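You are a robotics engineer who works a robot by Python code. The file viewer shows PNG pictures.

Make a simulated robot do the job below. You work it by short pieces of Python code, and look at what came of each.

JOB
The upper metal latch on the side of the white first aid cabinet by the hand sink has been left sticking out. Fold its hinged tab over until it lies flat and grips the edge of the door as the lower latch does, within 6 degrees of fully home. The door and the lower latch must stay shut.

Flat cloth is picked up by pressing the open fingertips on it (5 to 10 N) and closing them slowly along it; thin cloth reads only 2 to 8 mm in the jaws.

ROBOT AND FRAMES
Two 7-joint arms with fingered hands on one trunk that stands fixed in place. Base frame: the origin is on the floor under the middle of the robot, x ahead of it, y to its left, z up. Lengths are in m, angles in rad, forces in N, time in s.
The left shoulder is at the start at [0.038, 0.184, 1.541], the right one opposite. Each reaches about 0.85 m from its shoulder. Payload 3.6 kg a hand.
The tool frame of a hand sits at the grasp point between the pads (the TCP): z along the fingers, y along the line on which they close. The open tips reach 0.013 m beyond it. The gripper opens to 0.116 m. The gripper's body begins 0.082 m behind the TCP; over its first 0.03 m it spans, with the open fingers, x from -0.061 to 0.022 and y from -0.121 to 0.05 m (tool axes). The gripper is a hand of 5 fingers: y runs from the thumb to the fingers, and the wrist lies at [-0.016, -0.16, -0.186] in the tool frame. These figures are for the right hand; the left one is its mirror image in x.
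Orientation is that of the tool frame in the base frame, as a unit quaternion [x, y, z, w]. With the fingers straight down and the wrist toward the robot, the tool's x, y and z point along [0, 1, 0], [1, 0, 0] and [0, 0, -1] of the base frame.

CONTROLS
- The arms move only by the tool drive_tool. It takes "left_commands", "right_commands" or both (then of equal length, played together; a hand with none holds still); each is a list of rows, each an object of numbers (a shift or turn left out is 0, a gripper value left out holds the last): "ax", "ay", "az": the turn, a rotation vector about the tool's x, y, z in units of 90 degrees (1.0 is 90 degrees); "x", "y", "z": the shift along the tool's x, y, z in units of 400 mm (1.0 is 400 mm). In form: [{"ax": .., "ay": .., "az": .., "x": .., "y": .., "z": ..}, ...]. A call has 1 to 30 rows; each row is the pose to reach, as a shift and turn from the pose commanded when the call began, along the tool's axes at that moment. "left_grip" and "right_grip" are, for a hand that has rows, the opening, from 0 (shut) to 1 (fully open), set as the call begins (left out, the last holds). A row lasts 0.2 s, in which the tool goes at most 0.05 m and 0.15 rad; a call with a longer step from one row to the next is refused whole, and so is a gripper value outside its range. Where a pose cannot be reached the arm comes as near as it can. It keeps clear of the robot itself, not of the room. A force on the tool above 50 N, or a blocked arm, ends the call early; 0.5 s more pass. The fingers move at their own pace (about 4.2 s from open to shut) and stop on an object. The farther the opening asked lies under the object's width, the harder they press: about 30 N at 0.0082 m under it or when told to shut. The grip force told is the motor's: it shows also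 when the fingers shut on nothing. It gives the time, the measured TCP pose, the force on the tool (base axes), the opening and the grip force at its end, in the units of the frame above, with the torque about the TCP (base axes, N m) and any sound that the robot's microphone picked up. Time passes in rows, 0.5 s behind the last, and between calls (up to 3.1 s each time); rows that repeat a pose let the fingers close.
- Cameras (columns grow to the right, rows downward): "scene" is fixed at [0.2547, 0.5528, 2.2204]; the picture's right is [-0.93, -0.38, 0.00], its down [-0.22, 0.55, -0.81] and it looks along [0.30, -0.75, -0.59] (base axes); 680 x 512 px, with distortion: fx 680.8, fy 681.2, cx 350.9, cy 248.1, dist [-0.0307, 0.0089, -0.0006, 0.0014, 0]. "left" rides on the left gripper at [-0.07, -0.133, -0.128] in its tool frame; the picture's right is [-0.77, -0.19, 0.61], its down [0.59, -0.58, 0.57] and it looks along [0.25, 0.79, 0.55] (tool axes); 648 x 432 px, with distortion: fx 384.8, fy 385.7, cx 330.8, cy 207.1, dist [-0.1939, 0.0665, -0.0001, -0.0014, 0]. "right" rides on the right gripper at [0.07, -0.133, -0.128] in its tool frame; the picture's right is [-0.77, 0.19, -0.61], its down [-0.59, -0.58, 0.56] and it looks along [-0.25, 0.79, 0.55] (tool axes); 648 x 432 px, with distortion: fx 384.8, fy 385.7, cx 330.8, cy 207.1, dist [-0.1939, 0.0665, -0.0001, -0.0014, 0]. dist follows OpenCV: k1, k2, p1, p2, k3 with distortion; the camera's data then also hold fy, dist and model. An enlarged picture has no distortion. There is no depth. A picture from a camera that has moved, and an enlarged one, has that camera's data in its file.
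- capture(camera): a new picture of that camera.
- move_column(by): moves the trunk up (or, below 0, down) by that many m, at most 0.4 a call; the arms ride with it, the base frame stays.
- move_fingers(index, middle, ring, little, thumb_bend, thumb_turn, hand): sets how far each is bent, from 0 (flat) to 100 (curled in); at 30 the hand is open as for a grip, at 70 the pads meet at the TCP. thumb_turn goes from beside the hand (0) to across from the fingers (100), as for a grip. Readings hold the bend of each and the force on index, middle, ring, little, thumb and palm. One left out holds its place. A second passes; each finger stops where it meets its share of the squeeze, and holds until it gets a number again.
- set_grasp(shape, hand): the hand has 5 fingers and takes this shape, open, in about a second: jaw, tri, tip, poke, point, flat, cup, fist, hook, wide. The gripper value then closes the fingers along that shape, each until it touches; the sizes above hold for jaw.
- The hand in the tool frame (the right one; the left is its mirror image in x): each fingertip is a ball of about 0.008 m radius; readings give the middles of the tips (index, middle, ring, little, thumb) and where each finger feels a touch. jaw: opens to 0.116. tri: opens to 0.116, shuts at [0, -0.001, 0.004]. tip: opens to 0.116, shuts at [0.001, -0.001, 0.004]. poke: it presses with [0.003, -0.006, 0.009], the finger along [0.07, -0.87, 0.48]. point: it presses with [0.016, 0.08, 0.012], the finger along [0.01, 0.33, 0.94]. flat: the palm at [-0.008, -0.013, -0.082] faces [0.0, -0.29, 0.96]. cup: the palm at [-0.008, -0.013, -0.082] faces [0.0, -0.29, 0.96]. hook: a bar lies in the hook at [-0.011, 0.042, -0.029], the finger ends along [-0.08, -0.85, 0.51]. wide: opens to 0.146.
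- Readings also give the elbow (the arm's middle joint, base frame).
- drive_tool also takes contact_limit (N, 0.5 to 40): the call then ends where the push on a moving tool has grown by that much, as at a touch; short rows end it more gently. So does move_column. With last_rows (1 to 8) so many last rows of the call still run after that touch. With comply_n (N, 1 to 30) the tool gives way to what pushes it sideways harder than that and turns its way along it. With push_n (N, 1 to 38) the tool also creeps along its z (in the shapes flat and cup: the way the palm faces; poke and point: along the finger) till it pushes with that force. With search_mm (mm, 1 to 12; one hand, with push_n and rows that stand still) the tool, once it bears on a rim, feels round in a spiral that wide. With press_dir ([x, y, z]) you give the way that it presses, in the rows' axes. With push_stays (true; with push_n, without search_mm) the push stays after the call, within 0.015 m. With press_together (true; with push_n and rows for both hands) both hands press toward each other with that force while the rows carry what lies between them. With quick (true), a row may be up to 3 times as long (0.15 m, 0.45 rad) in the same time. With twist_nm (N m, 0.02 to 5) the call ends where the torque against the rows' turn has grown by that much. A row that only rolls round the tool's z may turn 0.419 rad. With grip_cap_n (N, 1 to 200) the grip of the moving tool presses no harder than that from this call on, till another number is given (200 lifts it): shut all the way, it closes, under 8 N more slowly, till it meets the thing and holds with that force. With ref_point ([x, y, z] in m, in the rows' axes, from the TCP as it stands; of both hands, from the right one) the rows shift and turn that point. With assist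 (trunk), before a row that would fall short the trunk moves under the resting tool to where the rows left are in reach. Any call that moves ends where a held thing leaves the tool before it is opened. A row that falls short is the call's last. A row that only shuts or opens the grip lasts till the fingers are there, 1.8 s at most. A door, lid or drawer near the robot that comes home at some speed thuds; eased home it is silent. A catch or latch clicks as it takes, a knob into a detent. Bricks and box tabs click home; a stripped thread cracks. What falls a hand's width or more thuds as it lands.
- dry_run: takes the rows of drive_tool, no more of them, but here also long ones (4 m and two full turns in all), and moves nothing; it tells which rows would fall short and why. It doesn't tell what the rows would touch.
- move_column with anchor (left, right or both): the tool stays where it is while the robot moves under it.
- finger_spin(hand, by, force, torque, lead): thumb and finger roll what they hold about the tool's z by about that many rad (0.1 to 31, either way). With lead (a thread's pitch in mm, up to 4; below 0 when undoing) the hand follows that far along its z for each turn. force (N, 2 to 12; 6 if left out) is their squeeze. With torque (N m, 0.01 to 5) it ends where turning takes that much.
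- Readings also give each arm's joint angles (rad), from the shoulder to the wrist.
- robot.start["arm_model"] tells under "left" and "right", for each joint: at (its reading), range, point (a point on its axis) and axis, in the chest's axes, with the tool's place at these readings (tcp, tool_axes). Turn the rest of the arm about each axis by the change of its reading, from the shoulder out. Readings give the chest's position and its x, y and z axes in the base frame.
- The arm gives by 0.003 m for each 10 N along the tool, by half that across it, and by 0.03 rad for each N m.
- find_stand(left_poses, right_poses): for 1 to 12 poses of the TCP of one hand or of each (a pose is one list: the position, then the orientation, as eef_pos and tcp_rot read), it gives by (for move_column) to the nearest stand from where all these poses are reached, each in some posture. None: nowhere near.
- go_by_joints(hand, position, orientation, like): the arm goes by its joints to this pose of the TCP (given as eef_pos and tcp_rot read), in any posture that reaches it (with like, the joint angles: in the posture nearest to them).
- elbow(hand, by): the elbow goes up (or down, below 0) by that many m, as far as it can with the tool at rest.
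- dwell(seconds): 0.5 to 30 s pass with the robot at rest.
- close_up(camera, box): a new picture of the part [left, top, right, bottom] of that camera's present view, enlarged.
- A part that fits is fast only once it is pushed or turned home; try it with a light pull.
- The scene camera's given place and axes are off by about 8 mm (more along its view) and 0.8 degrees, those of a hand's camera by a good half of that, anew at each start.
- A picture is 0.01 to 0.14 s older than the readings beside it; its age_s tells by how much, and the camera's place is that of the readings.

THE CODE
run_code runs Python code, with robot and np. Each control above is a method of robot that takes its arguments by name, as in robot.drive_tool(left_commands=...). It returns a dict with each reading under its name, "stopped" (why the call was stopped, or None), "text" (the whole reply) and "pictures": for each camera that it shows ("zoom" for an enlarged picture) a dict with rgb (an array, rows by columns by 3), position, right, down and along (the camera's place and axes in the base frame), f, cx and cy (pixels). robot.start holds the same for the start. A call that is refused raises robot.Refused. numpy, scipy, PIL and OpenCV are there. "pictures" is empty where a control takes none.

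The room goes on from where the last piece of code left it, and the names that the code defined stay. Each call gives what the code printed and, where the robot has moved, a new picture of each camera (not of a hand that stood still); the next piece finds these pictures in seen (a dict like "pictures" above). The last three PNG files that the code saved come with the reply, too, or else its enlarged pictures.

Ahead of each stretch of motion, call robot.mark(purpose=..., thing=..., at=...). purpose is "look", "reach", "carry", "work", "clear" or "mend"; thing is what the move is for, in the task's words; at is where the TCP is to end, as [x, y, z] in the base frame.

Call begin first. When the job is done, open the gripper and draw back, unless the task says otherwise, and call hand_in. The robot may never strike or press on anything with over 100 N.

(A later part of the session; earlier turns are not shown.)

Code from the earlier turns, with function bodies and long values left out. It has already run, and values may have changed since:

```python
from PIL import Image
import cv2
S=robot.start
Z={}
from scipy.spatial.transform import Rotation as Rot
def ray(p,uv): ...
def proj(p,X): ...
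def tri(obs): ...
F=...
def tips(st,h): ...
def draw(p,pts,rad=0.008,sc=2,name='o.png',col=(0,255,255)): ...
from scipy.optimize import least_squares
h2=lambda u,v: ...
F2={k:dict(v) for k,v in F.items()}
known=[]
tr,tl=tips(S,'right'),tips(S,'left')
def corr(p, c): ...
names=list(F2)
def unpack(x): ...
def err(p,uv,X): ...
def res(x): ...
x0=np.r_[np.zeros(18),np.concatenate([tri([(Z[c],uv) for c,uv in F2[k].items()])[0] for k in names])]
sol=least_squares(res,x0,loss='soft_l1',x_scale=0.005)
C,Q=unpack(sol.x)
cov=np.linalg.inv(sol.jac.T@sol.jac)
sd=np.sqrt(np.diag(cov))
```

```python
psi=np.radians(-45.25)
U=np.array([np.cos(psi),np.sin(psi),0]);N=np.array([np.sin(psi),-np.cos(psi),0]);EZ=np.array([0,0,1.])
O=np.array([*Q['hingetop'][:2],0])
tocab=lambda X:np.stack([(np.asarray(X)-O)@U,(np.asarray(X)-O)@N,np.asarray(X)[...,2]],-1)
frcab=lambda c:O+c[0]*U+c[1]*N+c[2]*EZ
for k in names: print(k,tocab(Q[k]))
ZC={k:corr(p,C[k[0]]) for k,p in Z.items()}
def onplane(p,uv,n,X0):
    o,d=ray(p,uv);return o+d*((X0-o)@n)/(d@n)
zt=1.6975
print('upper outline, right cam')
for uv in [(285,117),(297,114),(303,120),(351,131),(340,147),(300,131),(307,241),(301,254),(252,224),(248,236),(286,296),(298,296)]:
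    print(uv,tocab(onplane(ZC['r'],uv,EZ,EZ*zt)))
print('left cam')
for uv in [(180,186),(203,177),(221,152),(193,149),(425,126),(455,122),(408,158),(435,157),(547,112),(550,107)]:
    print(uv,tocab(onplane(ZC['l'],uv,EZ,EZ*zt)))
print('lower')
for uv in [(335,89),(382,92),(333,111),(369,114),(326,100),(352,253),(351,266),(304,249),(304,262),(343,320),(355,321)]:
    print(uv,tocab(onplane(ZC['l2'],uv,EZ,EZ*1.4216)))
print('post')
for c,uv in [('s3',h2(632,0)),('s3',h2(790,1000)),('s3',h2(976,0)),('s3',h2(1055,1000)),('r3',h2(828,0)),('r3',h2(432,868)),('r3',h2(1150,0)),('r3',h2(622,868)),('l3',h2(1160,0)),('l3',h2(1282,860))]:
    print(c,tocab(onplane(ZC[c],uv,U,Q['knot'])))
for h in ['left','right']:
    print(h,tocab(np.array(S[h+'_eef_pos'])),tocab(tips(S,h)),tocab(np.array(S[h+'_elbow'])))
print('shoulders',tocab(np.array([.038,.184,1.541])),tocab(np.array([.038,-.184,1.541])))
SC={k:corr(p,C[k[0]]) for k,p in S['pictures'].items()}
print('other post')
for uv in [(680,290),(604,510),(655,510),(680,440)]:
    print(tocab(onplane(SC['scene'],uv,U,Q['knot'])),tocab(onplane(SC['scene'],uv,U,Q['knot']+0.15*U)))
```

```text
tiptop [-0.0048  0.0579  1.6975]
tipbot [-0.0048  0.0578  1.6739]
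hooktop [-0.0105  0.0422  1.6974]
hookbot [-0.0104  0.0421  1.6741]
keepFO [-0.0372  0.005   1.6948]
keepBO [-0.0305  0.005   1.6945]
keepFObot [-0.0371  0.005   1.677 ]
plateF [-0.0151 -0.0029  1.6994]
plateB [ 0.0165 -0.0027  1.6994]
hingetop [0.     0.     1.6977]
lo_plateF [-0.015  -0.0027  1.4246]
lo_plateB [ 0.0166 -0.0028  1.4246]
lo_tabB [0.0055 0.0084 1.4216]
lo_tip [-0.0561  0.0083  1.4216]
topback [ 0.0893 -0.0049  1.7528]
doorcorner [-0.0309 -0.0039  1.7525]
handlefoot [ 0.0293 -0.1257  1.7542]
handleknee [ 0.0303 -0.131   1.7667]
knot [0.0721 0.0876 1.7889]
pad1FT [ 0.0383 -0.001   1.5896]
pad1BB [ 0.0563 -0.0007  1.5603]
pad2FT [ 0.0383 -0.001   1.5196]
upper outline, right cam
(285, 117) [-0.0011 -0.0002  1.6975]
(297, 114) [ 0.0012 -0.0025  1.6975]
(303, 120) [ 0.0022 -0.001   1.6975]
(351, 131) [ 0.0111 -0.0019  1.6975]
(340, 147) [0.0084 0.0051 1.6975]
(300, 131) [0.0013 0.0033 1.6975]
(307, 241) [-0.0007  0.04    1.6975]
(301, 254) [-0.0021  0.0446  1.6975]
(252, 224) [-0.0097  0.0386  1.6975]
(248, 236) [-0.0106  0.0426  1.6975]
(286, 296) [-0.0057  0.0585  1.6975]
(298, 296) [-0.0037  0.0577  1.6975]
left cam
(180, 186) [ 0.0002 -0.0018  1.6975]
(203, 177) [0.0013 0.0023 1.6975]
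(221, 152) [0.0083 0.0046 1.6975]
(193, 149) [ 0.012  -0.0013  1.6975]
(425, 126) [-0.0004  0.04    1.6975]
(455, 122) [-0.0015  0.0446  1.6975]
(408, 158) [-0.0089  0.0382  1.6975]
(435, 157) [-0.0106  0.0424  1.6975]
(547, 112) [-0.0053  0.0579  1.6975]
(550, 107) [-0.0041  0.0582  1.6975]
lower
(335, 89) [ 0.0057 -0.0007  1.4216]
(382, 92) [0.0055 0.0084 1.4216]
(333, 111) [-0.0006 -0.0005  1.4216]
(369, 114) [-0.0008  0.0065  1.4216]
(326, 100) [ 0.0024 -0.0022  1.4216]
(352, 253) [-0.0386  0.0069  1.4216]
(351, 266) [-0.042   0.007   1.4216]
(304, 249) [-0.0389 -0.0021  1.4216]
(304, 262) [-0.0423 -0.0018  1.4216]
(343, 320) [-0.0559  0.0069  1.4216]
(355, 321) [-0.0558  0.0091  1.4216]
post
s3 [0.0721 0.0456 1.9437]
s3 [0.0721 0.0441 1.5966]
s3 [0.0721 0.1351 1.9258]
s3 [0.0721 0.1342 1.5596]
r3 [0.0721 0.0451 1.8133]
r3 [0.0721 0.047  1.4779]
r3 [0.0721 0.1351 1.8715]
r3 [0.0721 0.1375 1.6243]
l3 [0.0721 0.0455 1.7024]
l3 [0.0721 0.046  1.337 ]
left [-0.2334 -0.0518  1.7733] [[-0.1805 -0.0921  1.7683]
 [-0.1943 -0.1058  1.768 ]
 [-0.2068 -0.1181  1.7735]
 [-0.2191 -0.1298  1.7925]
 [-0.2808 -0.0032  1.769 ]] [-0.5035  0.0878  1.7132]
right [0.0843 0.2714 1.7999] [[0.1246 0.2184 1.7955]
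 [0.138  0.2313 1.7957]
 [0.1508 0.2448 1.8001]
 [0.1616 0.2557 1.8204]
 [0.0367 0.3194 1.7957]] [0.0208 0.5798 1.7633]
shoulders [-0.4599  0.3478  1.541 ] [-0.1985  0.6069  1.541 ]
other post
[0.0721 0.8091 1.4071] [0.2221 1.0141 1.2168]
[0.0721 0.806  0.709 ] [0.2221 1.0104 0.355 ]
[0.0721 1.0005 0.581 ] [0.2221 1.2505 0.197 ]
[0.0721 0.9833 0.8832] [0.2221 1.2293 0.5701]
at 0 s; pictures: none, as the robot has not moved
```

```python
R0=Rot.from_quat(S['right_tcp_rot']);p0=np.array(S['right_eef_pos'])
for nm,uv,x in [('tip',(218,626),.009),('dip',(183,520),.018),('pip',(238,337),.019),('mcp',(545,90),.012),('thIP',(1093,648),.011),('thMP',(996,448),.018)]:
    X=onplane(ZC['s4'],h2(*uv),R0.apply([1,0,0]),p0+R0.apply([x,0,0]));print(nm,R0.inv().apply(X-p0))
AM=S['arm_model']
def fk(h,q,st=S):
    m=AM[h];T=np.eye(4);pts=[]
    for i in range(7):
        pt=np.array(m['point'][i]);pts.append((T@np.r_[pt,1])[:3])
        Rm=Rot.from_rotvec(np.array(m['axis'][i])*(q[i]-m['at'][i])).as_matrix()
        A=np.eye(4);A[:3,:3]=Rm;A[:3,3]=pt-Rm@pt;T=T@A
    Cx=np.array(st['chest axes']).T;c=np.array(st['chest position'])
    return c+Cx@(T@np.r_[m['tcp'],1])[:3],Cx@T[:3,:3]@np.array(m['tool_axes']).T,np.array(pts)@Cx.T+c
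def ik(h,p,R,q0):
    lo,hi=np.array(AM[h]['range']).T
    def f(q):
        pp,RR,_=fk(h,q);return np.r_[(pp-p)*10,Rot.from_matrix(RR@R.as_matrix().T).as_rotvec(),(q-q0)*0.01]
    s=least_squares(f,np.clip(q0,lo+1e-3,hi-1e-3),bounds=(lo,hi));return s.x,np.linalg.norm(s.fun[:6])
print(fk('right',S['right_joint angles']));print(fk('left',S['left_joint angles'])[2])
```

```text
tip [0.009  0.0652 0.0042]
dip [ 0.018   0.0666 -0.0178]
pip [ 0.019   0.057  -0.0488]
mcp [ 0.012   0.0145 -0.0889]
thIP [ 0.011  -0.0655 -0.0177]
thMP [ 0.018  -0.0519 -0.0495]
(array([ 0.4749, -0.1479,  1.7986]), array([[-0.0024,  1.    ,  0.0009],
       [ 1.    ,  0.0024,  0.0006],
       [ 0.0005,  0.0009, -1.    ]]), array([[ 0.0194, -0.1245,  1.5132],
       [ 0.0347, -0.1828,  1.5449],
       [ 0.0864, -0.2314,  1.606 ],
       [ 0.2109, -0.3207,  1.7642],
       [ 0.2535, -0.2858,  1.8436],
       [ 0.3147, -0.1646,  1.9849],
       [ 0.3556, -0.1644,  1.9481]]))
[[0.0193 0.1246 1.5132]
 [0.0372 0.184  1.5411]
 [0.0808 0.2537 1.5859]
 [0.1905 0.3977 1.7116]
 [0.2389 0.3911 1.795 ]
 [0.3199 0.3208 1.9587]
 [0.3608 0.3208 1.9218]]
at 0 s; pictures: none, as the robot has not moved
```

```python
HG=np.array([0.001,-0.001]);ZM=1.6858
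def tabpt(th,s,m,z=ZM):
    t=np.radians(th);ab=HG+s*np.array([-np.cos(t),np.sin(t)])+m*np.array([np.sin(t),np.cos(t)])
    return frcab([ab[0],ab[1],z])
TIP=np.array([0.016,0.077,0.0045])
def seg(a,b,r,n=5): return [np.r_[np.array(a)+(np.array(b)-a)*t,r] for t in np.linspace(0,1,n)]
def body(sign=1):
    L=[]
    for x in (-0.046,-0.016,0.012):
        L+=seg([x,-0.08,-0.11],[x,0.012,-0.088],0.02)
    L+=seg([-0.016,-0.1,-0.132],[-0.016,-0.16,-0.186],0.055,3)+[np.array([0.07,-0.14,-0.135,0.03])]
    L=np.array(L);L[:,0]*=sign;return L
fist=np.array(sum([seg([x,0.015,-0.085],[x,0.015,-0.028],0.012)+seg([x,-0.05,-0.04],[x,0.015,-0.028],0.012) for x in (-0.048,-0.03,-0.01,0.015)],[]))
idx=np.array(seg([.012,.0145,-.089],[.014,.058,-.049],.011)+seg([.014,.058,-.049],[.016,.07,-.017],.011)+seg([.016,.07,-.017],TIP,.008))
HM=np.r_[body(),fist,idx]
RL=Rot.from_quat(S['left_tcp_rot'])
LM=np.r_[body(-1),seg([0,-.05,-.08],[0,-.068,.004],.015),seg([-.01,.05,-.05],[-.01,.066,.005],.012)]
LM[:,:3]=RL.apply(LM[:,:3])+S['left_eef_pos']
lp=fk('left',S['left_joint angles'])[2]
LM=np.r_[LM,seg(lp[3],lp[5],.055,8),seg(lp[1],lp[3],.06,8)]
def boxd(c,lo,hi): return np.linalg.norm(np.maximum(0,np.maximum(np.array(lo)-c,c-np.array(hi))),axis=1)
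def clear(p,R,M=HM):
    W=R.apply(M[:,:3])+p;c=tocab(W);r=M[:,3]
    cab=(boxd(c,[-.04,-.4,1.35],[.09,-.004,1.753])-r)[:-5].min()
    post=min((boxd(c,[.072,.045,0],[.23,.137,3])-r).min(),(boxd(c,[.089,-2,0],[.21,.13,3])-r).min())
    left=(np.linalg.norm(W[:,None]-LM[None,:,:3],axis=2)-r[:,None]-LM[None,:,3]).min()
    return np.array([cab,post,left])
q0=np.array(S['right_joint angles'])
Rb=Rot.from_matrix(np.array([[0,1,0],[1,0,0],[0,0,-1.]]).T)
def ori(yaw,pitch,roll): # pitch>0: hand tipped up; roll>0: thumb side up
    return Rot.from_euler('ZYX',[yaw,-pitch,roll],degrees=True)*Rb
FD=np.array([0.01,0.33,0.94])
for yaw in (0,15,30):
  for pitch in (0,20,40):
    for roll in (0,30,60,90):
        R=ori(yaw,pitch,roll)
        ps=[tabpt(th,.046,m)-R.apply(TIP) for th,m in [(75.5,.027),(40,.017),(0,.017)]]
        cl=np.min([clear(p,R) for p in ps],0)
        q1,e1=ik('right',ps[0],R,q0);q2,e2=ik('right',ps[-1],R,q1)
        d=R.apply(FD);lo,hi=np.array(AM['right']['range']).T
        print(yaw,pitch,roll,np.round(cl,3),'fdir',np.round([d@U,d@N,d[2]],2),'err %.3f'%max(e1,e2),'dq',np.round(np.abs(q1-q0).max(),2),'lim %.2f'%min(np.minimum(q-lo,hi-q).min() for q in (q1,q2)),np.round(fk('right',q2)[2][[3,5]].ravel(),2))
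```

```text
0 0 0 [0.016 0.038 0.041] fdir [ 0.23 -0.24 -0.94] err 0.000 dq 0.44 lim 0.30 [ 0.27 -0.16  1.76  0.33  0.09  1.88]
0 0 30 [0.022 0.023 0.094] fdir [-0.11 -0.57 -0.81] err 0.000 dq 0.82 lim 0.58 [ 0.29 -0.26  1.71  0.33 -0.    1.84]
0 0 60 [0.027 0.023 0.171] fdir [-0.35 -0.81 -0.46] err 0.000 dq 1.21 lim 0.56 [ 0.31 -0.31  1.62  0.33 -0.06  1.75]
0 0 90 [0.029 0.021 0.171] fdir [-0.44 -0.9   0.01] err 0.000 dq 1.28 lim 0.25 [ 0.33 -0.23  1.41  0.33 -0.07  1.65]
0 20 0 [0.022 0.048 0.116] fdir [ 0.44 -0.46 -0.77] err 0.000 dq 0.74 lim 0.29 [ 0.29 -0.19  1.73  0.28  0.09  1.78]
0 20 30 [0.026 0.033 0.15 ] fdir [ 0.07 -0.75 -0.65] err 0.000 dq 0.98 lim 0.47 [ 0.31 -0.28  1.66  0.29 -0.    1.74]
0 20 60 [0.029 0.018 0.171] fdir [-0.25 -0.91 -0.32] err 0.000 dq 1.13 lim 0.26 [ 0.33 -0.28  1.49  0.32 -0.06  1.67]
0 20 90 [ 0.029 -0.     0.171] fdir [-0.45 -0.88  0.12] err 0.001 dq 2.48 lim 0.23 [ 0.29 -0.34  1.64  0.35 -0.07  1.57]
0 40 0 [0.027 0.047 0.136] fdir [ 0.6  -0.62 -0.51] err 0.000 dq 0.98 lim 0.16 [ 0.32 -0.19  1.69  0.26  0.09  1.68]
0 40 30 [0.03  0.025 0.171] fdir [ 0.2  -0.89 -0.41] err 0.000 dq 1.17 lim 0.00 [ 0.34 -0.28  1.58  0.29 -0.    1.65]
0 40 60 [0.031 0.003 0.171] fdir [-0.19 -0.97 -0.14] err 0.015 dq 1.43 lim 0.00 [ 0.25 -0.11  1.31  0.34 -0.06  1.58]
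0 40 90 [ 0.028 -0.02   0.171] fdir [-0.49 -0.84  0.22] err 0.001 dq 2.22 lim 0.00 [ 0.31 -0.34  1.49  0.4  -0.07  1.51]
15 0 0 [0.016 0.015 0.082] fdir [ 0.16 -0.29 -0.94] err 0.000 dq 0.28 lim 0.45 [ 0.28 -0.22  1.74  0.34  0.03  1.88]
15 0 30 [ 0.02  -0.001  0.145] fdir [-0.25 -0.52 -0.81] err 0.000 dq 0.57 lim 0.75 [ 0.29 -0.3   1.69  0.37 -0.06  1.84]
15 0 60 [ 0.024 -0.002  0.171] fdir [-0.55 -0.69 -0.46] err 0.000 dq 0.98 lim 0.69 [ 0.29 -0.35  1.62  0.38 -0.11  1.75]
15 0 90 [ 0.026 -0.002  0.171] fdir [-0.65 -0.75  0.01] err 0.000 dq 1.25 lim 0.53 [ 0.32 -0.31  1.44  0.39 -0.12  1.65]
15 20 0 [0.023 0.024 0.15 ] fdir [ 0.3  -0.55 -0.77] err 0.000 dq 0.67 lim 0.53 [ 0.29 -0.26  1.71  0.3   0.02  1.78]
15 20 30 [0.026 0.007 0.171] fdir [-0.12 -0.75 -0.65] err 0.000 dq 0.81 lim 0.54 [ 0.3  -0.33  1.63  0.33 -0.07  1.74]
15 20 60 [ 0.027 -0.005  0.171] fdir [-0.48 -0.81 -0.32] err 0.000 dq 1.16 lim 0.51 [ 0.31 -0.33  1.49  0.38 -0.12  1.67]
15 20 90 [ 0.025 -0.02   0.171] fdir [-0.66 -0.73  0.12] err 0.001 dq 1.84 lim 0.54 [ 0.28 -0.38  1.58  0.41 -0.12  1.57]
15 40 0 [0.028 0.023 0.167] fdir [ 0.42 -0.75 -0.51] err 0.000 dq 1.01 lim 0.19 [ 0.32 -0.27  1.64  0.28  0.01  1.68]
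15 40 30 [0.03  0.002 0.171] fdir [-0.03 -0.91 -0.41] err 0.000 dq 1.14 lim 0.15 [ 0.32 -0.31  1.49  0.33 -0.07  1.65]
15 40 60 [ 0.029 -0.012  0.171] fdir [-0.44 -0.88 -0.14] err 0.001 dq 2.18 lim 0.00 [ 0.27 -0.37  1.65  0.4  -0.11  1.59]
15 40 90 [ 0.024 -0.02   0.171] fdir [-0.69 -0.68  0.22] err 0.000 dq 2.34 lim 0.77 [ 0.3  -0.34  1.47  0.46 -0.1   1.51]
30 0 0 [ 0.017 -0.007  0.132] fdir [ 0.07 -0.32 -0.94] err 0.000 dq 0.38 lim 0.39 [ 0.29 -0.25  1.72  0.38 -0.02  1.88]
30 0 30 [ 0.019 -0.019  0.171] fdir [-0.38 -0.44 -0.81] err 0.000 dq 0.54 lim 0.53 [ 0.3  -0.3   1.66  0.42 -0.1   1.84]
30 0 60 [ 0.021 -0.02   0.171] fdir [-0.71 -0.53 -0.46] err 0.000 dq 0.83 lim 0.69 [ 0.31 -0.34  1.59  0.45 -0.15  1.75]
30 0 90 [ 0.021 -0.02   0.171] fdir [-0.83 -0.56  0.01] err 0.000 dq 1.17 lim 0.80 [ 0.31 -0.35  1.49  0.46 -0.16  1.65]
30 20 0 [0.024 0.    0.167] fdir [ 0.15 -0.61 -0.77] err 0.000 dq 0.72 lim 0.64 [ 0.29 -0.31  1.68  0.33 -0.05  1.78]
30 20 30 [ 0.024 -0.012  0.171] fdir [-0.31 -0.69 -0.65] err 0.000 dq 1.0 lim 0.61 [ 0.29 -0.36  1.61  0.39 -0.12  1.74]
30 20 60 [ 0.024 -0.02   0.171] fdir [-0.67 -0.66 -0.32] err 0.000 dq 1.15 lim 0.49 [ 0.31 -0.35  1.5   0.44 -0.16  1.67]
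30 20 90 [ 0.021 -0.02   0.171] fdir [-0.83 -0.54  0.12] err 0.000 dq 1.36 lim 0.45 [ 0.3  -0.29  1.39  0.48 -0.15  1.57]
30 40 0 [ 0.029 -0.     0.171] fdir [ 0.21 -0.83 -0.51] err 0.000 dq 0.9 lim 0.26 [ 0.31 -0.33  1.58  0.32 -0.06  1.68]
30 40 30 [ 0.028 -0.012  0.171] fdir [-0.27 -0.87 -0.41] err 0.000 dq 1.27 lim 0.52 [ 0.31 -0.35  1.48  0.39 -0.12  1.65]
30 40 60 [ 0.026 -0.02   0.171] fdir [-0.65 -0.74 -0.14] err 0.000 dq 1.36 lim 0.04 [ 0.3  -0.29  1.39  0.46 -0.15  1.59]
30 40 90 [ 0.02  -0.026  0.171] fdir [-0.85 -0.48  0.22] err 0.029 dq 1.59 lim 0.00 [ 0.28 -0.12  1.34  0.52 -0.12  1.51]
at 0 s; pictures: none, as the robot has not moved
```

```python
RW=ori(0,18,28)
fdir=RW.apply(FD/np.linalg.norm(FD))
behind=tabpt(75.5,.046,.027)
pre=behind-0.045*fdir
print(tocab(behind),tocab(pre))
robot.mark(purpose='reach',thing='hinged tab of the upper latch',at=[float(v) for v in behind-RW.apply(TIP)])
st=robot.set_grasp(shape='point',hand='right')
print(st['text'])
TIP=np.array(st['right_fingertips'][0])
from scipy.spatial.transform import Slerp
def rows_from(pc,Rc,poses):
    out=[]
    for p,R in poses:
        d=Rc.inv().apply(p-pc)/0.4;a=(Rc.inv()*R).as_rotvec()/(np.pi/2)
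        out.append(dict(x=float(d[0]),y=float(d[1]),z=float(d[2]),ax=float(a[0]),ay=float(a[1]),az=float(a[2])))
    return out
pc=np.array(st['right_eef_pos']);Rc=Rot.from_quat(st['right_tcp_rot'])
t0=pc+Rc.apply(TIP);print(tocab(t0))
B=[t0,frcab([0.01,0.215,1.795]),pre-0.075*fdir,pre]
sl=Slerp([0,1],Rot.concatenate([Rc,RW]))
n=14;poses=[]
for i in range(1,n+1):
    t=i/n;t=t*t*(3-2*t)
    X=(1-t)**3*B[0]+3*t*(1-t)**2*B[1]+3*t*t*(1-t)*B[2]+t**3*B[3]
    R=sl(t);poses.append((X-R.apply(TIP),R));print(tocab(X),clear(*poses[-1]))
rows=rows_from(pc,Rc,poses)
arc=[(behind-RW.apply(TIP),RW)]+[(tabpt(th,.044,.017)-RW.apply(TIP),RW) for th in (75,60,45,30,15,0,-8)]
print(robot.dry_run(right_commands=rows_from(pc,Rc,poses+arc))['text'])
```

```text
[0.0156 0.0503 1.6858] [0.012  0.0829 1.7166]
time: 1.6
left_eef_pos: [0.4814, 0.3048, 1.7731]
left_tcp_rot: [0.706, 0.708, -0.001, 0.001]
left_force: [-0.2, 0.4, -0.3]
left_torque: [-0.01, 0.02, -0.01]
left_width: 0.1158
left_grip_force: 0.0
left_shape: jaw
left_bend: [30.0, 30.0, 30.0, 30.0, 30.0, 98.0]
left_finger forces: [0.0, 0.0, 0.1, 0.0, 0.0, 0.1]
left_fingertips: [[-0.0094, 0.0659, 0.005], [0.0101, 0.0659, 0.0053], [0.0276, 0.0659, -0.0003], [0.0445, 0.0656, -0.0193], [-0.0004, -0.0679, 0.0043]]
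left_joint angles: [2.044, 1.321, -0.859, 1.237, 1.452, -1.826, 0.382]
left_elbow: [0.1919, 0.398, 1.7132]
right_eef_pos: [0.4749, -0.1486, 1.7994]
right_tcp_rot: [0.707, 0.707, 0.0, 0.0]
right_force: [-0.8, -0.2, 0.7]
right_torque: [0.01, 0.0, -0.01]
right_width: 0.0
right_grip_force: 0.1
right_shape: point
right_bend: [22.0, 96.0, 98.0, 96.0, 99.0, 86.0]
right_finger forces: [0.0, 0.0, 0.0, 0.1, 0.0, 0.1]
right_fingertips: [[0.0161, 0.0801, 0.0028], [-0.0114, -0.0278, -0.0471], [-0.0248, -0.0315, -0.0562], [-0.0383, -0.0323, -0.0584], [0.02, 0.0312, -0.0397]]
right_joint angles: [2.279, 1.063, -1.063, 1.244, -1.628, 1.824, -2.449]
right_elbow: [0.2094, -0.3201, 1.7644]
trunk travel left (down, up): [-0.706, 0.057]
chest position: [-0.0005, 0.0002, 1.5131]
chest axes: [[1.0, -0.0001, -0.0012], [0.0001, 1.0, -0.0001], [0.0012, 0.0001, 1.0]]
[0.1289 0.2034 1.7966]
[0.1238 0.2039 1.7965] [0.215  0.0611 0.2522]
[0.1102 0.2046 1.7961] [0.2147 0.0618 0.2469]
[0.0914 0.204  1.795 ] [0.2141 0.0612 0.2397]
[0.0709 0.2006 1.7927] [0.2111 0.0578 0.2315]
[0.0516 0.1935 1.7888] [0.2041 0.0548 0.2228]
[0.0355 0.1824 1.783 ] [0.1928 0.0531 0.2136]
[0.0236 0.1678 1.7753] [0.1778 0.0522 0.2046]
[0.0159 0.151  1.7659] [0.1604 0.0523 0.1964]
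[0.0118 0.1335 1.7553] [0.1424 0.0543 0.1903]
[0.0104 0.117  1.7443] [0.1258 0.0551 0.1869]
[0.0104 0.1029 1.7338] [0.1122 0.0548 0.1863]
[0.0111 0.0921 1.725 ] [0.1019 0.054  0.1876]
[0.0117 0.0852 1.7189] [0.0954 0.0532 0.1894]
[0.012  0.0829 1.7166] [0.0931 0.0529 0.1902]
every row is in reach
right fingertips at the last pose, as now bent (base frame): [[0.571, 0.127, 1.685], [0.46, 0.08, 1.682], [0.455, 0.063, 1.682], [0.455, 0.051, 1.677], [0.513, 0.11, 1.707]]
at 2 s; pictures: scene, right
```

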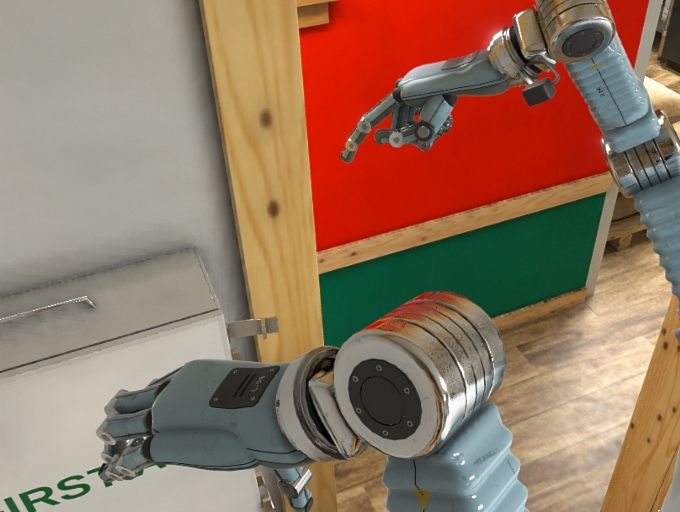

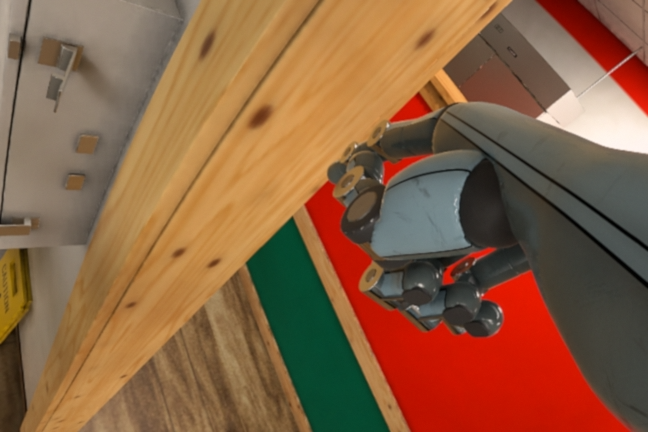

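```python
st=robot.drive_tool(right_commands=rows)
pc,Rc=poses[-1]
def rep(st):
    print('stopped',st['stopped'],'t',st['time'])
    print('tip cab',tocab(tips(st,'right')[0]),'cmd',tocab(pc+Rc.apply(TIP)))
    f=np.array(st['right_force']);print('F cab',np.round([f@U,f@N,f[2]],1),'fingers',st['right_finger forces'],'bend',st['right_bend'])
rep(st);print(st['text'])
def box_at(cam,X,w,pic=None):
    p=corr(pic or robot.capture(camera=cam)['pictures'][cam],C[cam[0]]);u,v=proj(p,X)[0];H,W=p['rgb'].shape[:2];h=w*H/W
    l=min(max(0,u-w/2),W-w);t=min(max(0,v-h/2),H-h)
    return corr(robot.close_up(camera=cam,box=[int(l),int(t),int(l+w),int(t+h)])['pictures']['zoom'],C[cam[0]])
def show(p,name,th=None,st=None,sc=1.5):
    im=cv2.resize(p['rgb'],None,fx=sc,fy=sc,interpolation=cv2.INTER_CUBIC).copy()
    px=lambda X:np.round((proj(p,X)+.5)*sc-.5).astype(np.int32)
    if th is not None:
        for t,col in zip(np.atleast_1d(th),[(0,255,0),(255,0,0),(0,0,255)]):
            cv2.polylines(im,[px(np.array([tabpt(t,s,.0095,z) for s,z in [(-.0045,1.6975),(.057,1.6975),(.057,1.674),(-.0045,1.674)]]))],True,col,1)
    if st is not None:
        X=tips(st,'right')[0];cv2.circle(im,tuple(int(v) for v in px(X)[0]),int(.008*p['f']*sc/((X-p['position'])@p['along'])),(0,255,255),1)
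    Image.fromarray(im).save(name)
V1={}
for cam,w in [('scene',170),('left',170),('right',200)]:
    V1[cam]=box_at(cam,tabpt(75,.04,.01),w);show(V1[cam],cam+'.png',75.5,st)
```

```text
stopped None t 5.0
tip cab [0.01   0.0844 1.7135] cmd [0.012  0.0829 1.7166]
F cab [ 0.6 -0.1 -0.4] fingers [0.0, 0.1, 0.0, 0.0, 0.1, 0.0] bend [23.0, 100.0, 100.0, 100.0, 100.0, 89.0]
time: 5.0
left_eef_pos: [0.4816, 0.3049, 1.773]
left_tcp_rot: [0.706, 0.708, -0.001, 0.001]
left_force: [1.0, 0.0, -0.3]
left_torque: [0.01, -0.01, 0.02]
left_width: 0.1158
left_grip_force: 0.1
left_shape: jaw
left_bend: [30.0, 30.0, 30.0, 30.0, 30.0, 98.0]
left_finger forces: [0.0, 0.1, 0.0, 0.1, 0.1, 0.1]
left_fingertips: [[-0.0094, 0.0659, 0.005], [0.0101, 0.0659, 0.0053], [0.0276, 0.0659, -0.0003], [0.0445, 0.0656, -0.0193], [-0.0004, -0.0679, 0.0043]]
left_joint angles: [2.044, 1.321, -0.859, 1.239, 1.452, -1.824, 0.382]
left_elbow: [0.1919, 0.398, 1.7132]
right_eef_pos: [0.4838, 0.0196, 1.6865]
right_tcp_rot: [0.652, 0.704, 0.274, -0.06]
right_force: [0.5, -0.4, -0.4]
right_torque: [-0.01, 0.01, 0.05]
right_width: 0.1082
right_grip_force: 0.1
right_shape: point
right_bend: [23.0, 100.0, 100.0, 100.0, 100.0, 89.0]
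right_finger forces: [0.0, 0.1, 0.0, 0.0, 0.1, 0.0]
right_fingertips: [[0.016, 0.0769, 0.0044], [-0.0115, -0.0275, -0.0539], [-0.0257, -0.0311, -0.0598], [-0.0382, -0.0318, -0.0657], [0.018, 0.0294, -0.037]]
right_joint angles: [1.93, 1.105, -0.988, 2.049, -1.986, 1.33, -1.459]
right_elbow: [0.2528, -0.3529, 1.6928]
right joints allow a turn about the tool's z of: [1.571, -0.698]
trunk travel left (down, up): [-0.706, 0.057]
chest position: [-0.0003, 0.0003, 1.5131]
chest axes: [[1.0, 0.0, -0.0013], [0.0, 1.0, -0.0002], [0.0013, 0.0002, 1.0]]
at 5 s; pictures: scene, right, scene.png, left.png, right.png
```

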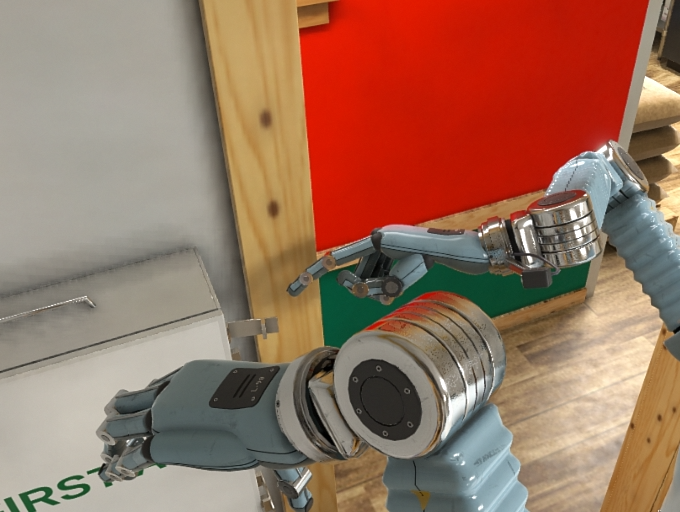

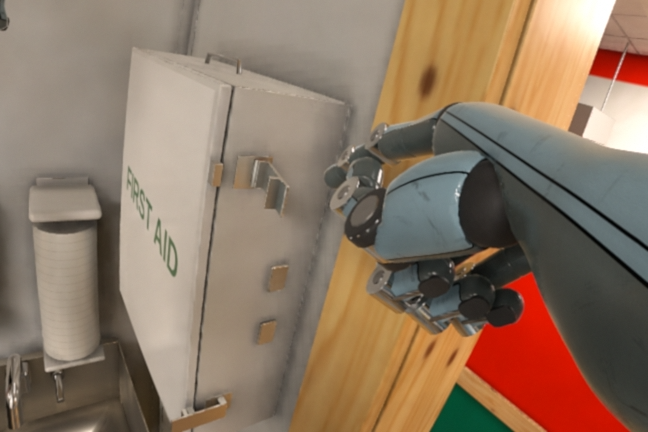

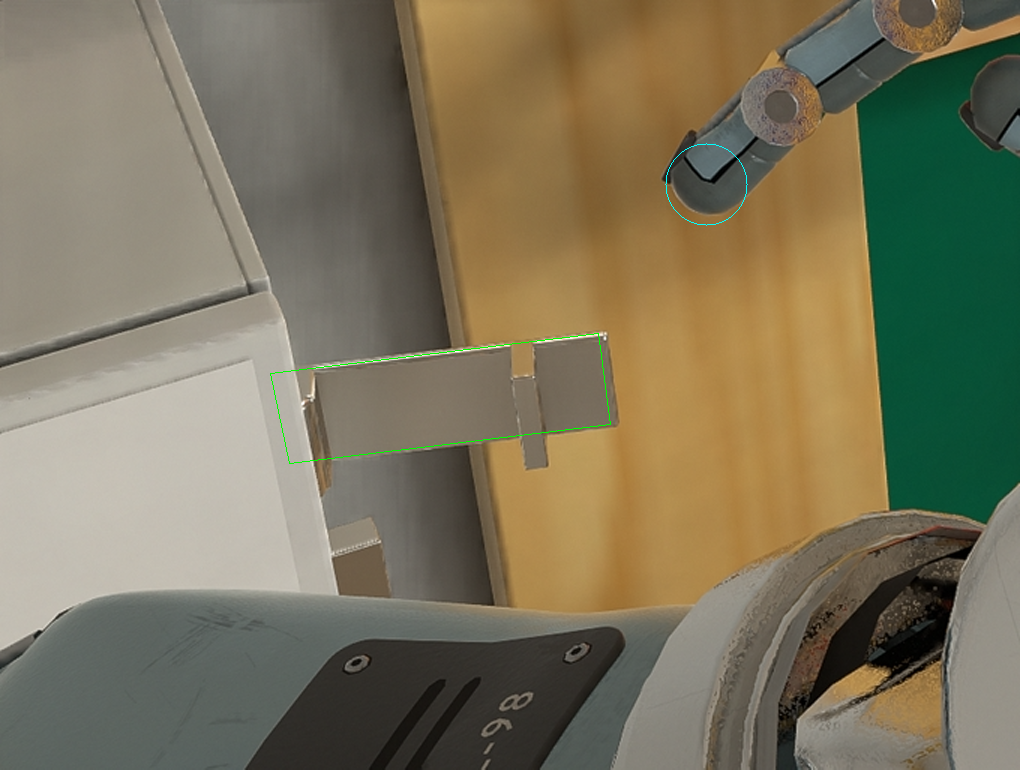

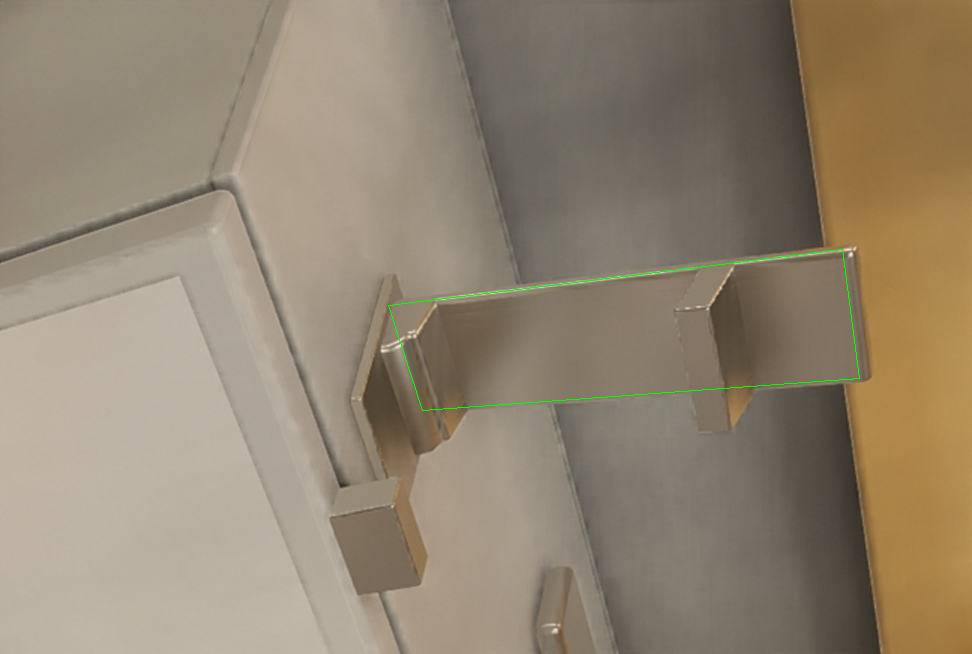

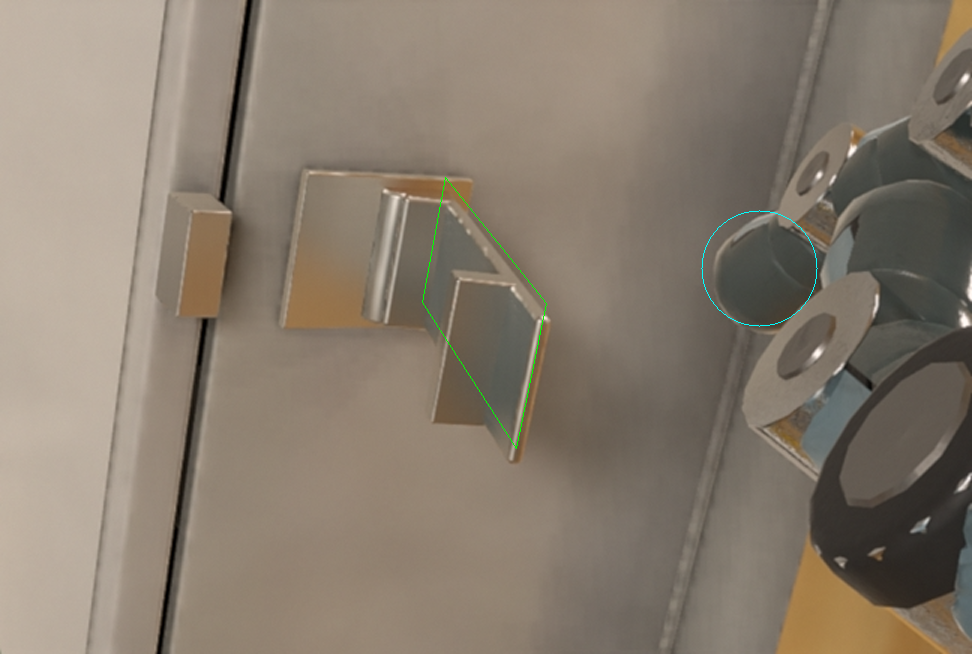

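```python
TIP=np.array(st['right_fingertips'][0]);ZM=1.685
def go(pts,**kw):
    global pc,Rc,st
    ps=[(X-RW.apply(TIP),RW) for X in pts]
    st=robot.drive_tool(right_commands=rows_from(pc,Rc,ps),**kw)
    if st['stopped']: pc,Rc=np.array(st['right_eef_pos']),Rot.from_quat(st['right_tcp_rot'])
    else: pc,Rc=ps[-1]
    rep(st);return st
a=pc+Rc.apply(TIP);b=tabpt(75.5,.048,.0225,ZM);m=(a+b)/2+0.004*U
go([(1-t)**2*a+2*t*(1-t)*m+t*t*b for t in (.2,.5,.8,1)])
if not st['stopped'] and np.linalg.norm(st['right_force'])<3:
    ths=np.linspace(75.5,0,14)
    pts=[tabpt(th,.048-.005*(75.5-th)/75.5,.0172,ZM) for th in ths]
    robot.mark(purpose='work',thing='hinged tab of the upper latch',at=[float(v) for v in pts[-1]-RW.apply(TIP)])
    go(pts,contact_limit=12)
print(st['text'])
V2={}
for cam,w in [('scene',170),('left',170),('right',200)]:
    V2[cam]=box_at(cam,tabpt(20,.03,.01),w);show(V2[cam],cam+'.png',0,st)
```

```text
stopped None t 6.3
tip cab [0.0124 0.0509 1.6848] cmd [0.0108 0.0511 1.685 ]
F cab [-0.1 -0.4  0.1] fingers [0.1, 0.1, 0.0, 0.0, 0.1, 0.1] bend [23.0, 100.0, 100.0, 100.0, 100.0, 89.0]
stopped None t 9.6
tip cab [-0.0391  0.0169  1.683 ] cmd [-0.042   0.0162  1.685 ]
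F cab [-0.6  2.   0.4] fingers [2.2, 0.0, 0.1, 0.1, 0.0, 0.0] bend [24.0, 100.0, 100.0, 100.0, 100.0, 89.0]
time: 9.6
left_eef_pos: [0.4812, 0.304, 1.7733]
left_tcp_rot: [0.706, 0.708, -0.001, 0.001]
left_force: [-0.7, 0.7, 0.3]
left_torque: [-0.02, 0.01, 0.01]
left_width: 0.1158
left_grip_force: 0.1
left_shape: jaw
left_bend: [30.0, 30.0, 30.0, 30.0, 30.0, 98.0]
left_finger forces: [0.0, 0.1, 0.1, 0.0, 0.0, 0.0]
left_fingertips: [[-0.0094, 0.0659, 0.005], [0.0101, 0.0659, 0.0053], [0.0276, 0.0659, -0.0003], [0.0445, 0.0656, -0.0193], [-0.0004, -0.0679, 0.0043]]
left_joint angles: [2.046, 1.318, -0.86, 1.234, 1.452, -1.826, 0.38]
left_elbow: [0.1906, 0.3954, 1.7109]
right_eef_pos: [0.4966, 0.1029, 1.6575]
right_tcp_rot: [0.653, 0.703, 0.276, -0.06]
right_force: [-1.8, -1.0, 0.4]
right_torque: [0.05, -0.08, -0.12]
right_width: 0.1082
right_grip_force: 0.0
right_shape: point
right_bend: [24.0, 100.0, 100.0, 100.0, 100.0, 89.0]
right_finger forces: [2.2, 0.0, 0.1, 0.1, 0.0, 0.0]
right_fingertips: [[0.0146, 0.0769, 0.0057], [-0.0115, -0.0275, -0.0539], [-0.0257, -0.0311, -0.0598], [-0.0382, -0.0318, -0.0657], [0.018, 0.0294, -0.037]]
right_touch: [[0.0202, 0.0838, 0.0095], -, -, -, -]
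right_joint angles: [1.979, 0.841, -1.096, 1.955, -2.145, 1.379, -1.307]
right_elbow: [0.2905, -0.2805, 1.6988]
right joints allow a turn about the tool's z of: [1.396, -0.873]
trunk travel left (down, up): [-0.706, 0.057]
chest position: [0.0001, -0.0006, 1.5131]
chest axes: [[1.0, -0.0002, -0.0011], [0.0002, 1.0, 0.0002], [0.0011, -0.0002, 1.0]]
heard: click
at 10 s; pictures: scene, right, scene.png, left.png, right.png
```

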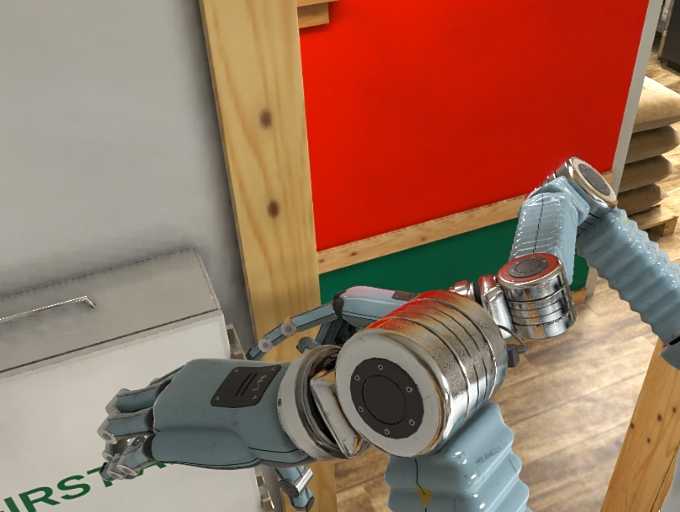

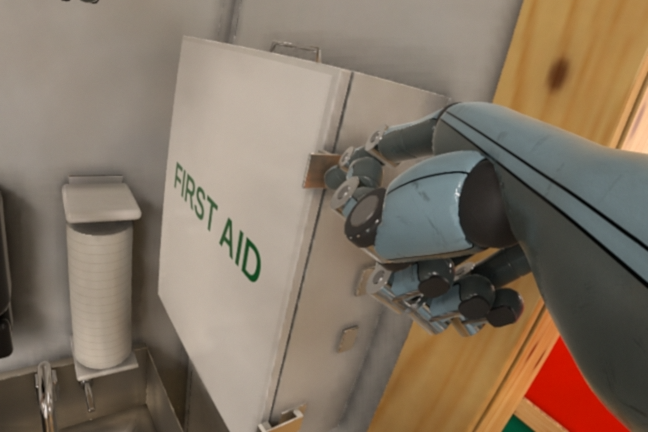

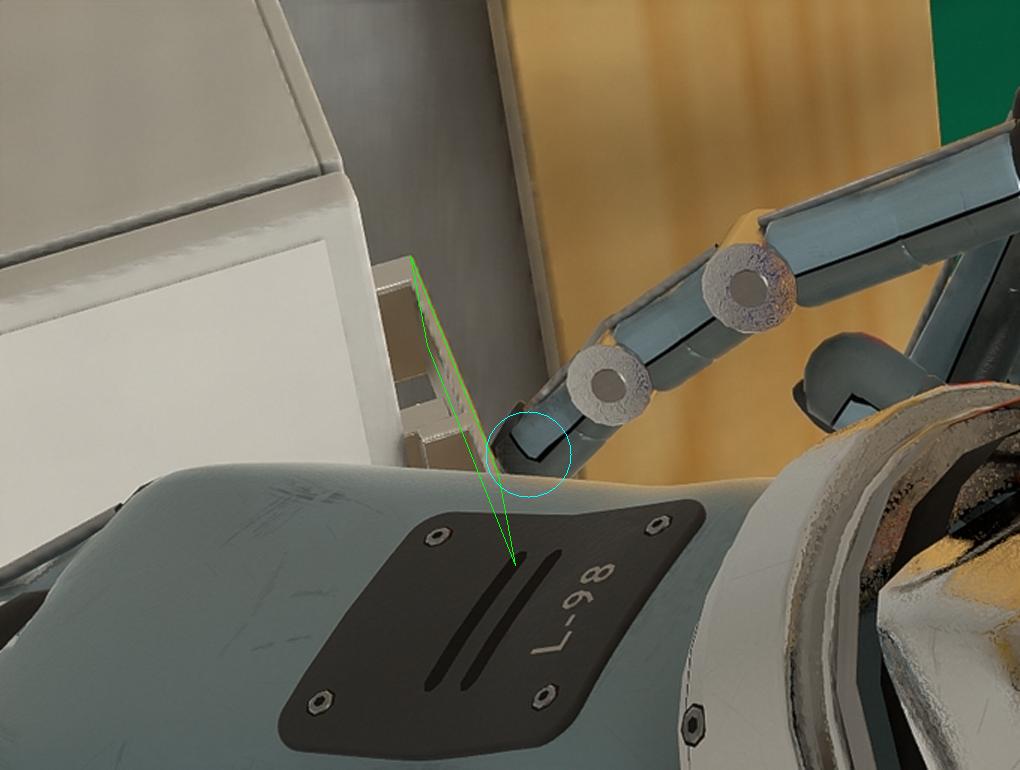

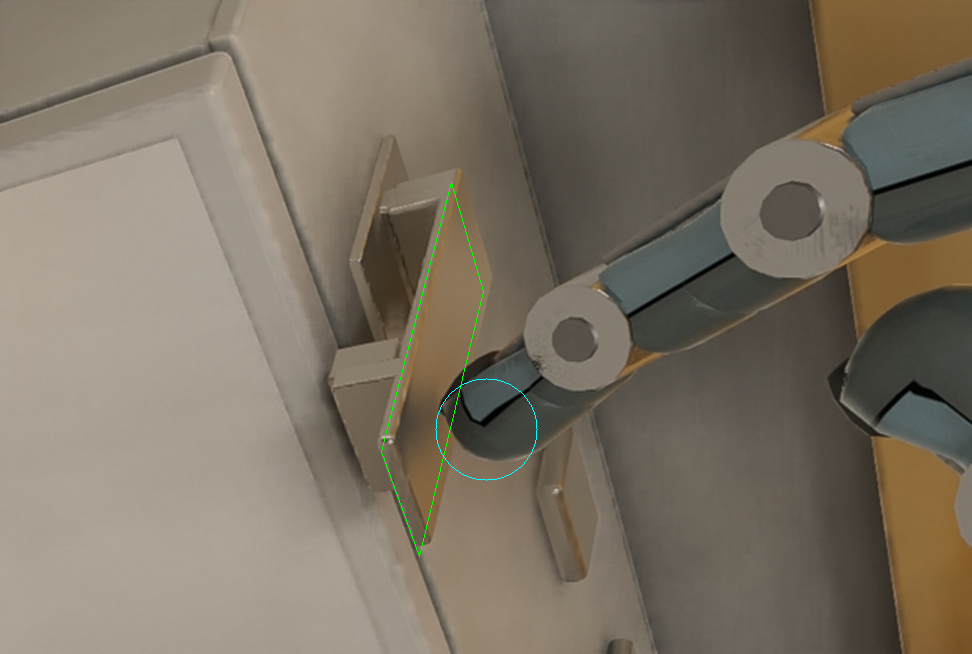

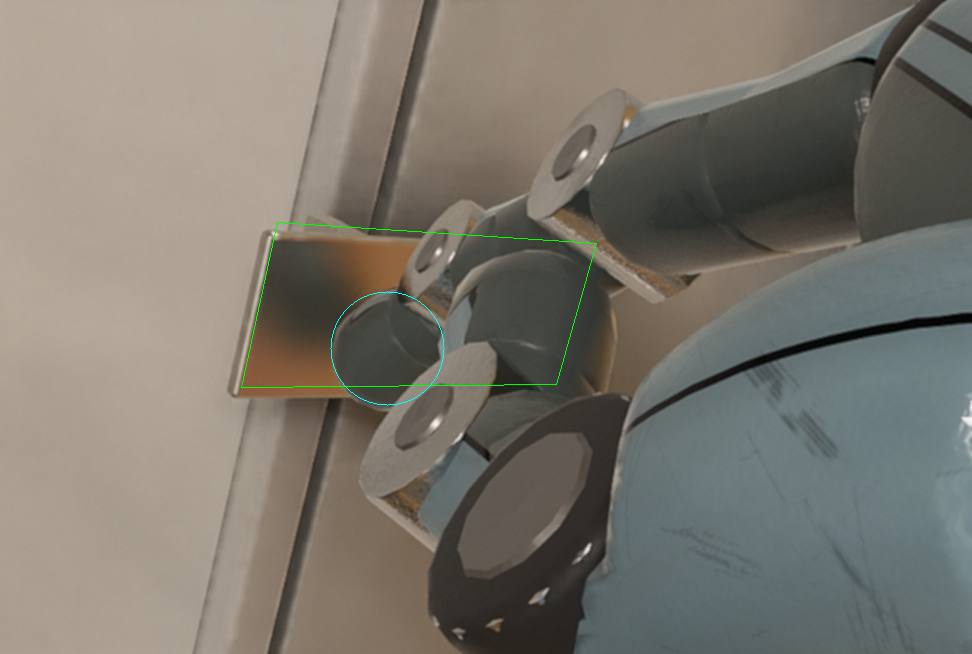

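```python
h15=lambda u,v:((u+.5)/1.5-.5,(v+.5)/1.5-.5)
def ang(p,uvb,uvt,z):
    b,t=[tocab(onplane(p,uv,EZ,EZ*z)) for uv in (uvb,uvt)];d=t-b
    return round(float(np.degrees(np.arctan2(d[1],-d[0]))),2),b,t
print('upper',ang(V2['left'],h15(460,170),h15(394,440),1.6975))
print('plate',ang(V2['left'],h15(391,137),h15(358,261),1.6994))
print('lower',ang(ZC['l2'],(382,92),(354,321),1.4216))
print('upper scene',ang(V2['scene'],h15(412,257),h15(490,447),1.6975))
for cam,X,w,nm in [('left',tabpt(0,.03,.005),110,'u.png'),('scene',tabpt(0,.02,.005),113,'us.png'),('left',tabpt(0,.03,.005,1.41),108,'lo.png')]:
    show(box_at(cam,X,w),nm)
```

```text
upper (0.45, array([0.0081, 0.0095, 1.6975]), array([-0.054 ,  0.0099,  1.6975]))
plate (0.63, array([ 0.0197, -0.0021,  1.6994]), array([-0.0118, -0.0017,  1.6994]))
lower (0.49, array([0.0055, 0.0084, 1.4216]), array([-0.0558,  0.0089,  1.4216]))
upper scene (0.3, array([0.0048, 0.0086, 1.6975]), array([-0.049 ,  0.0089,  1.6975]))
at 10 s; pictures: u.png, us.png, lo.png
```

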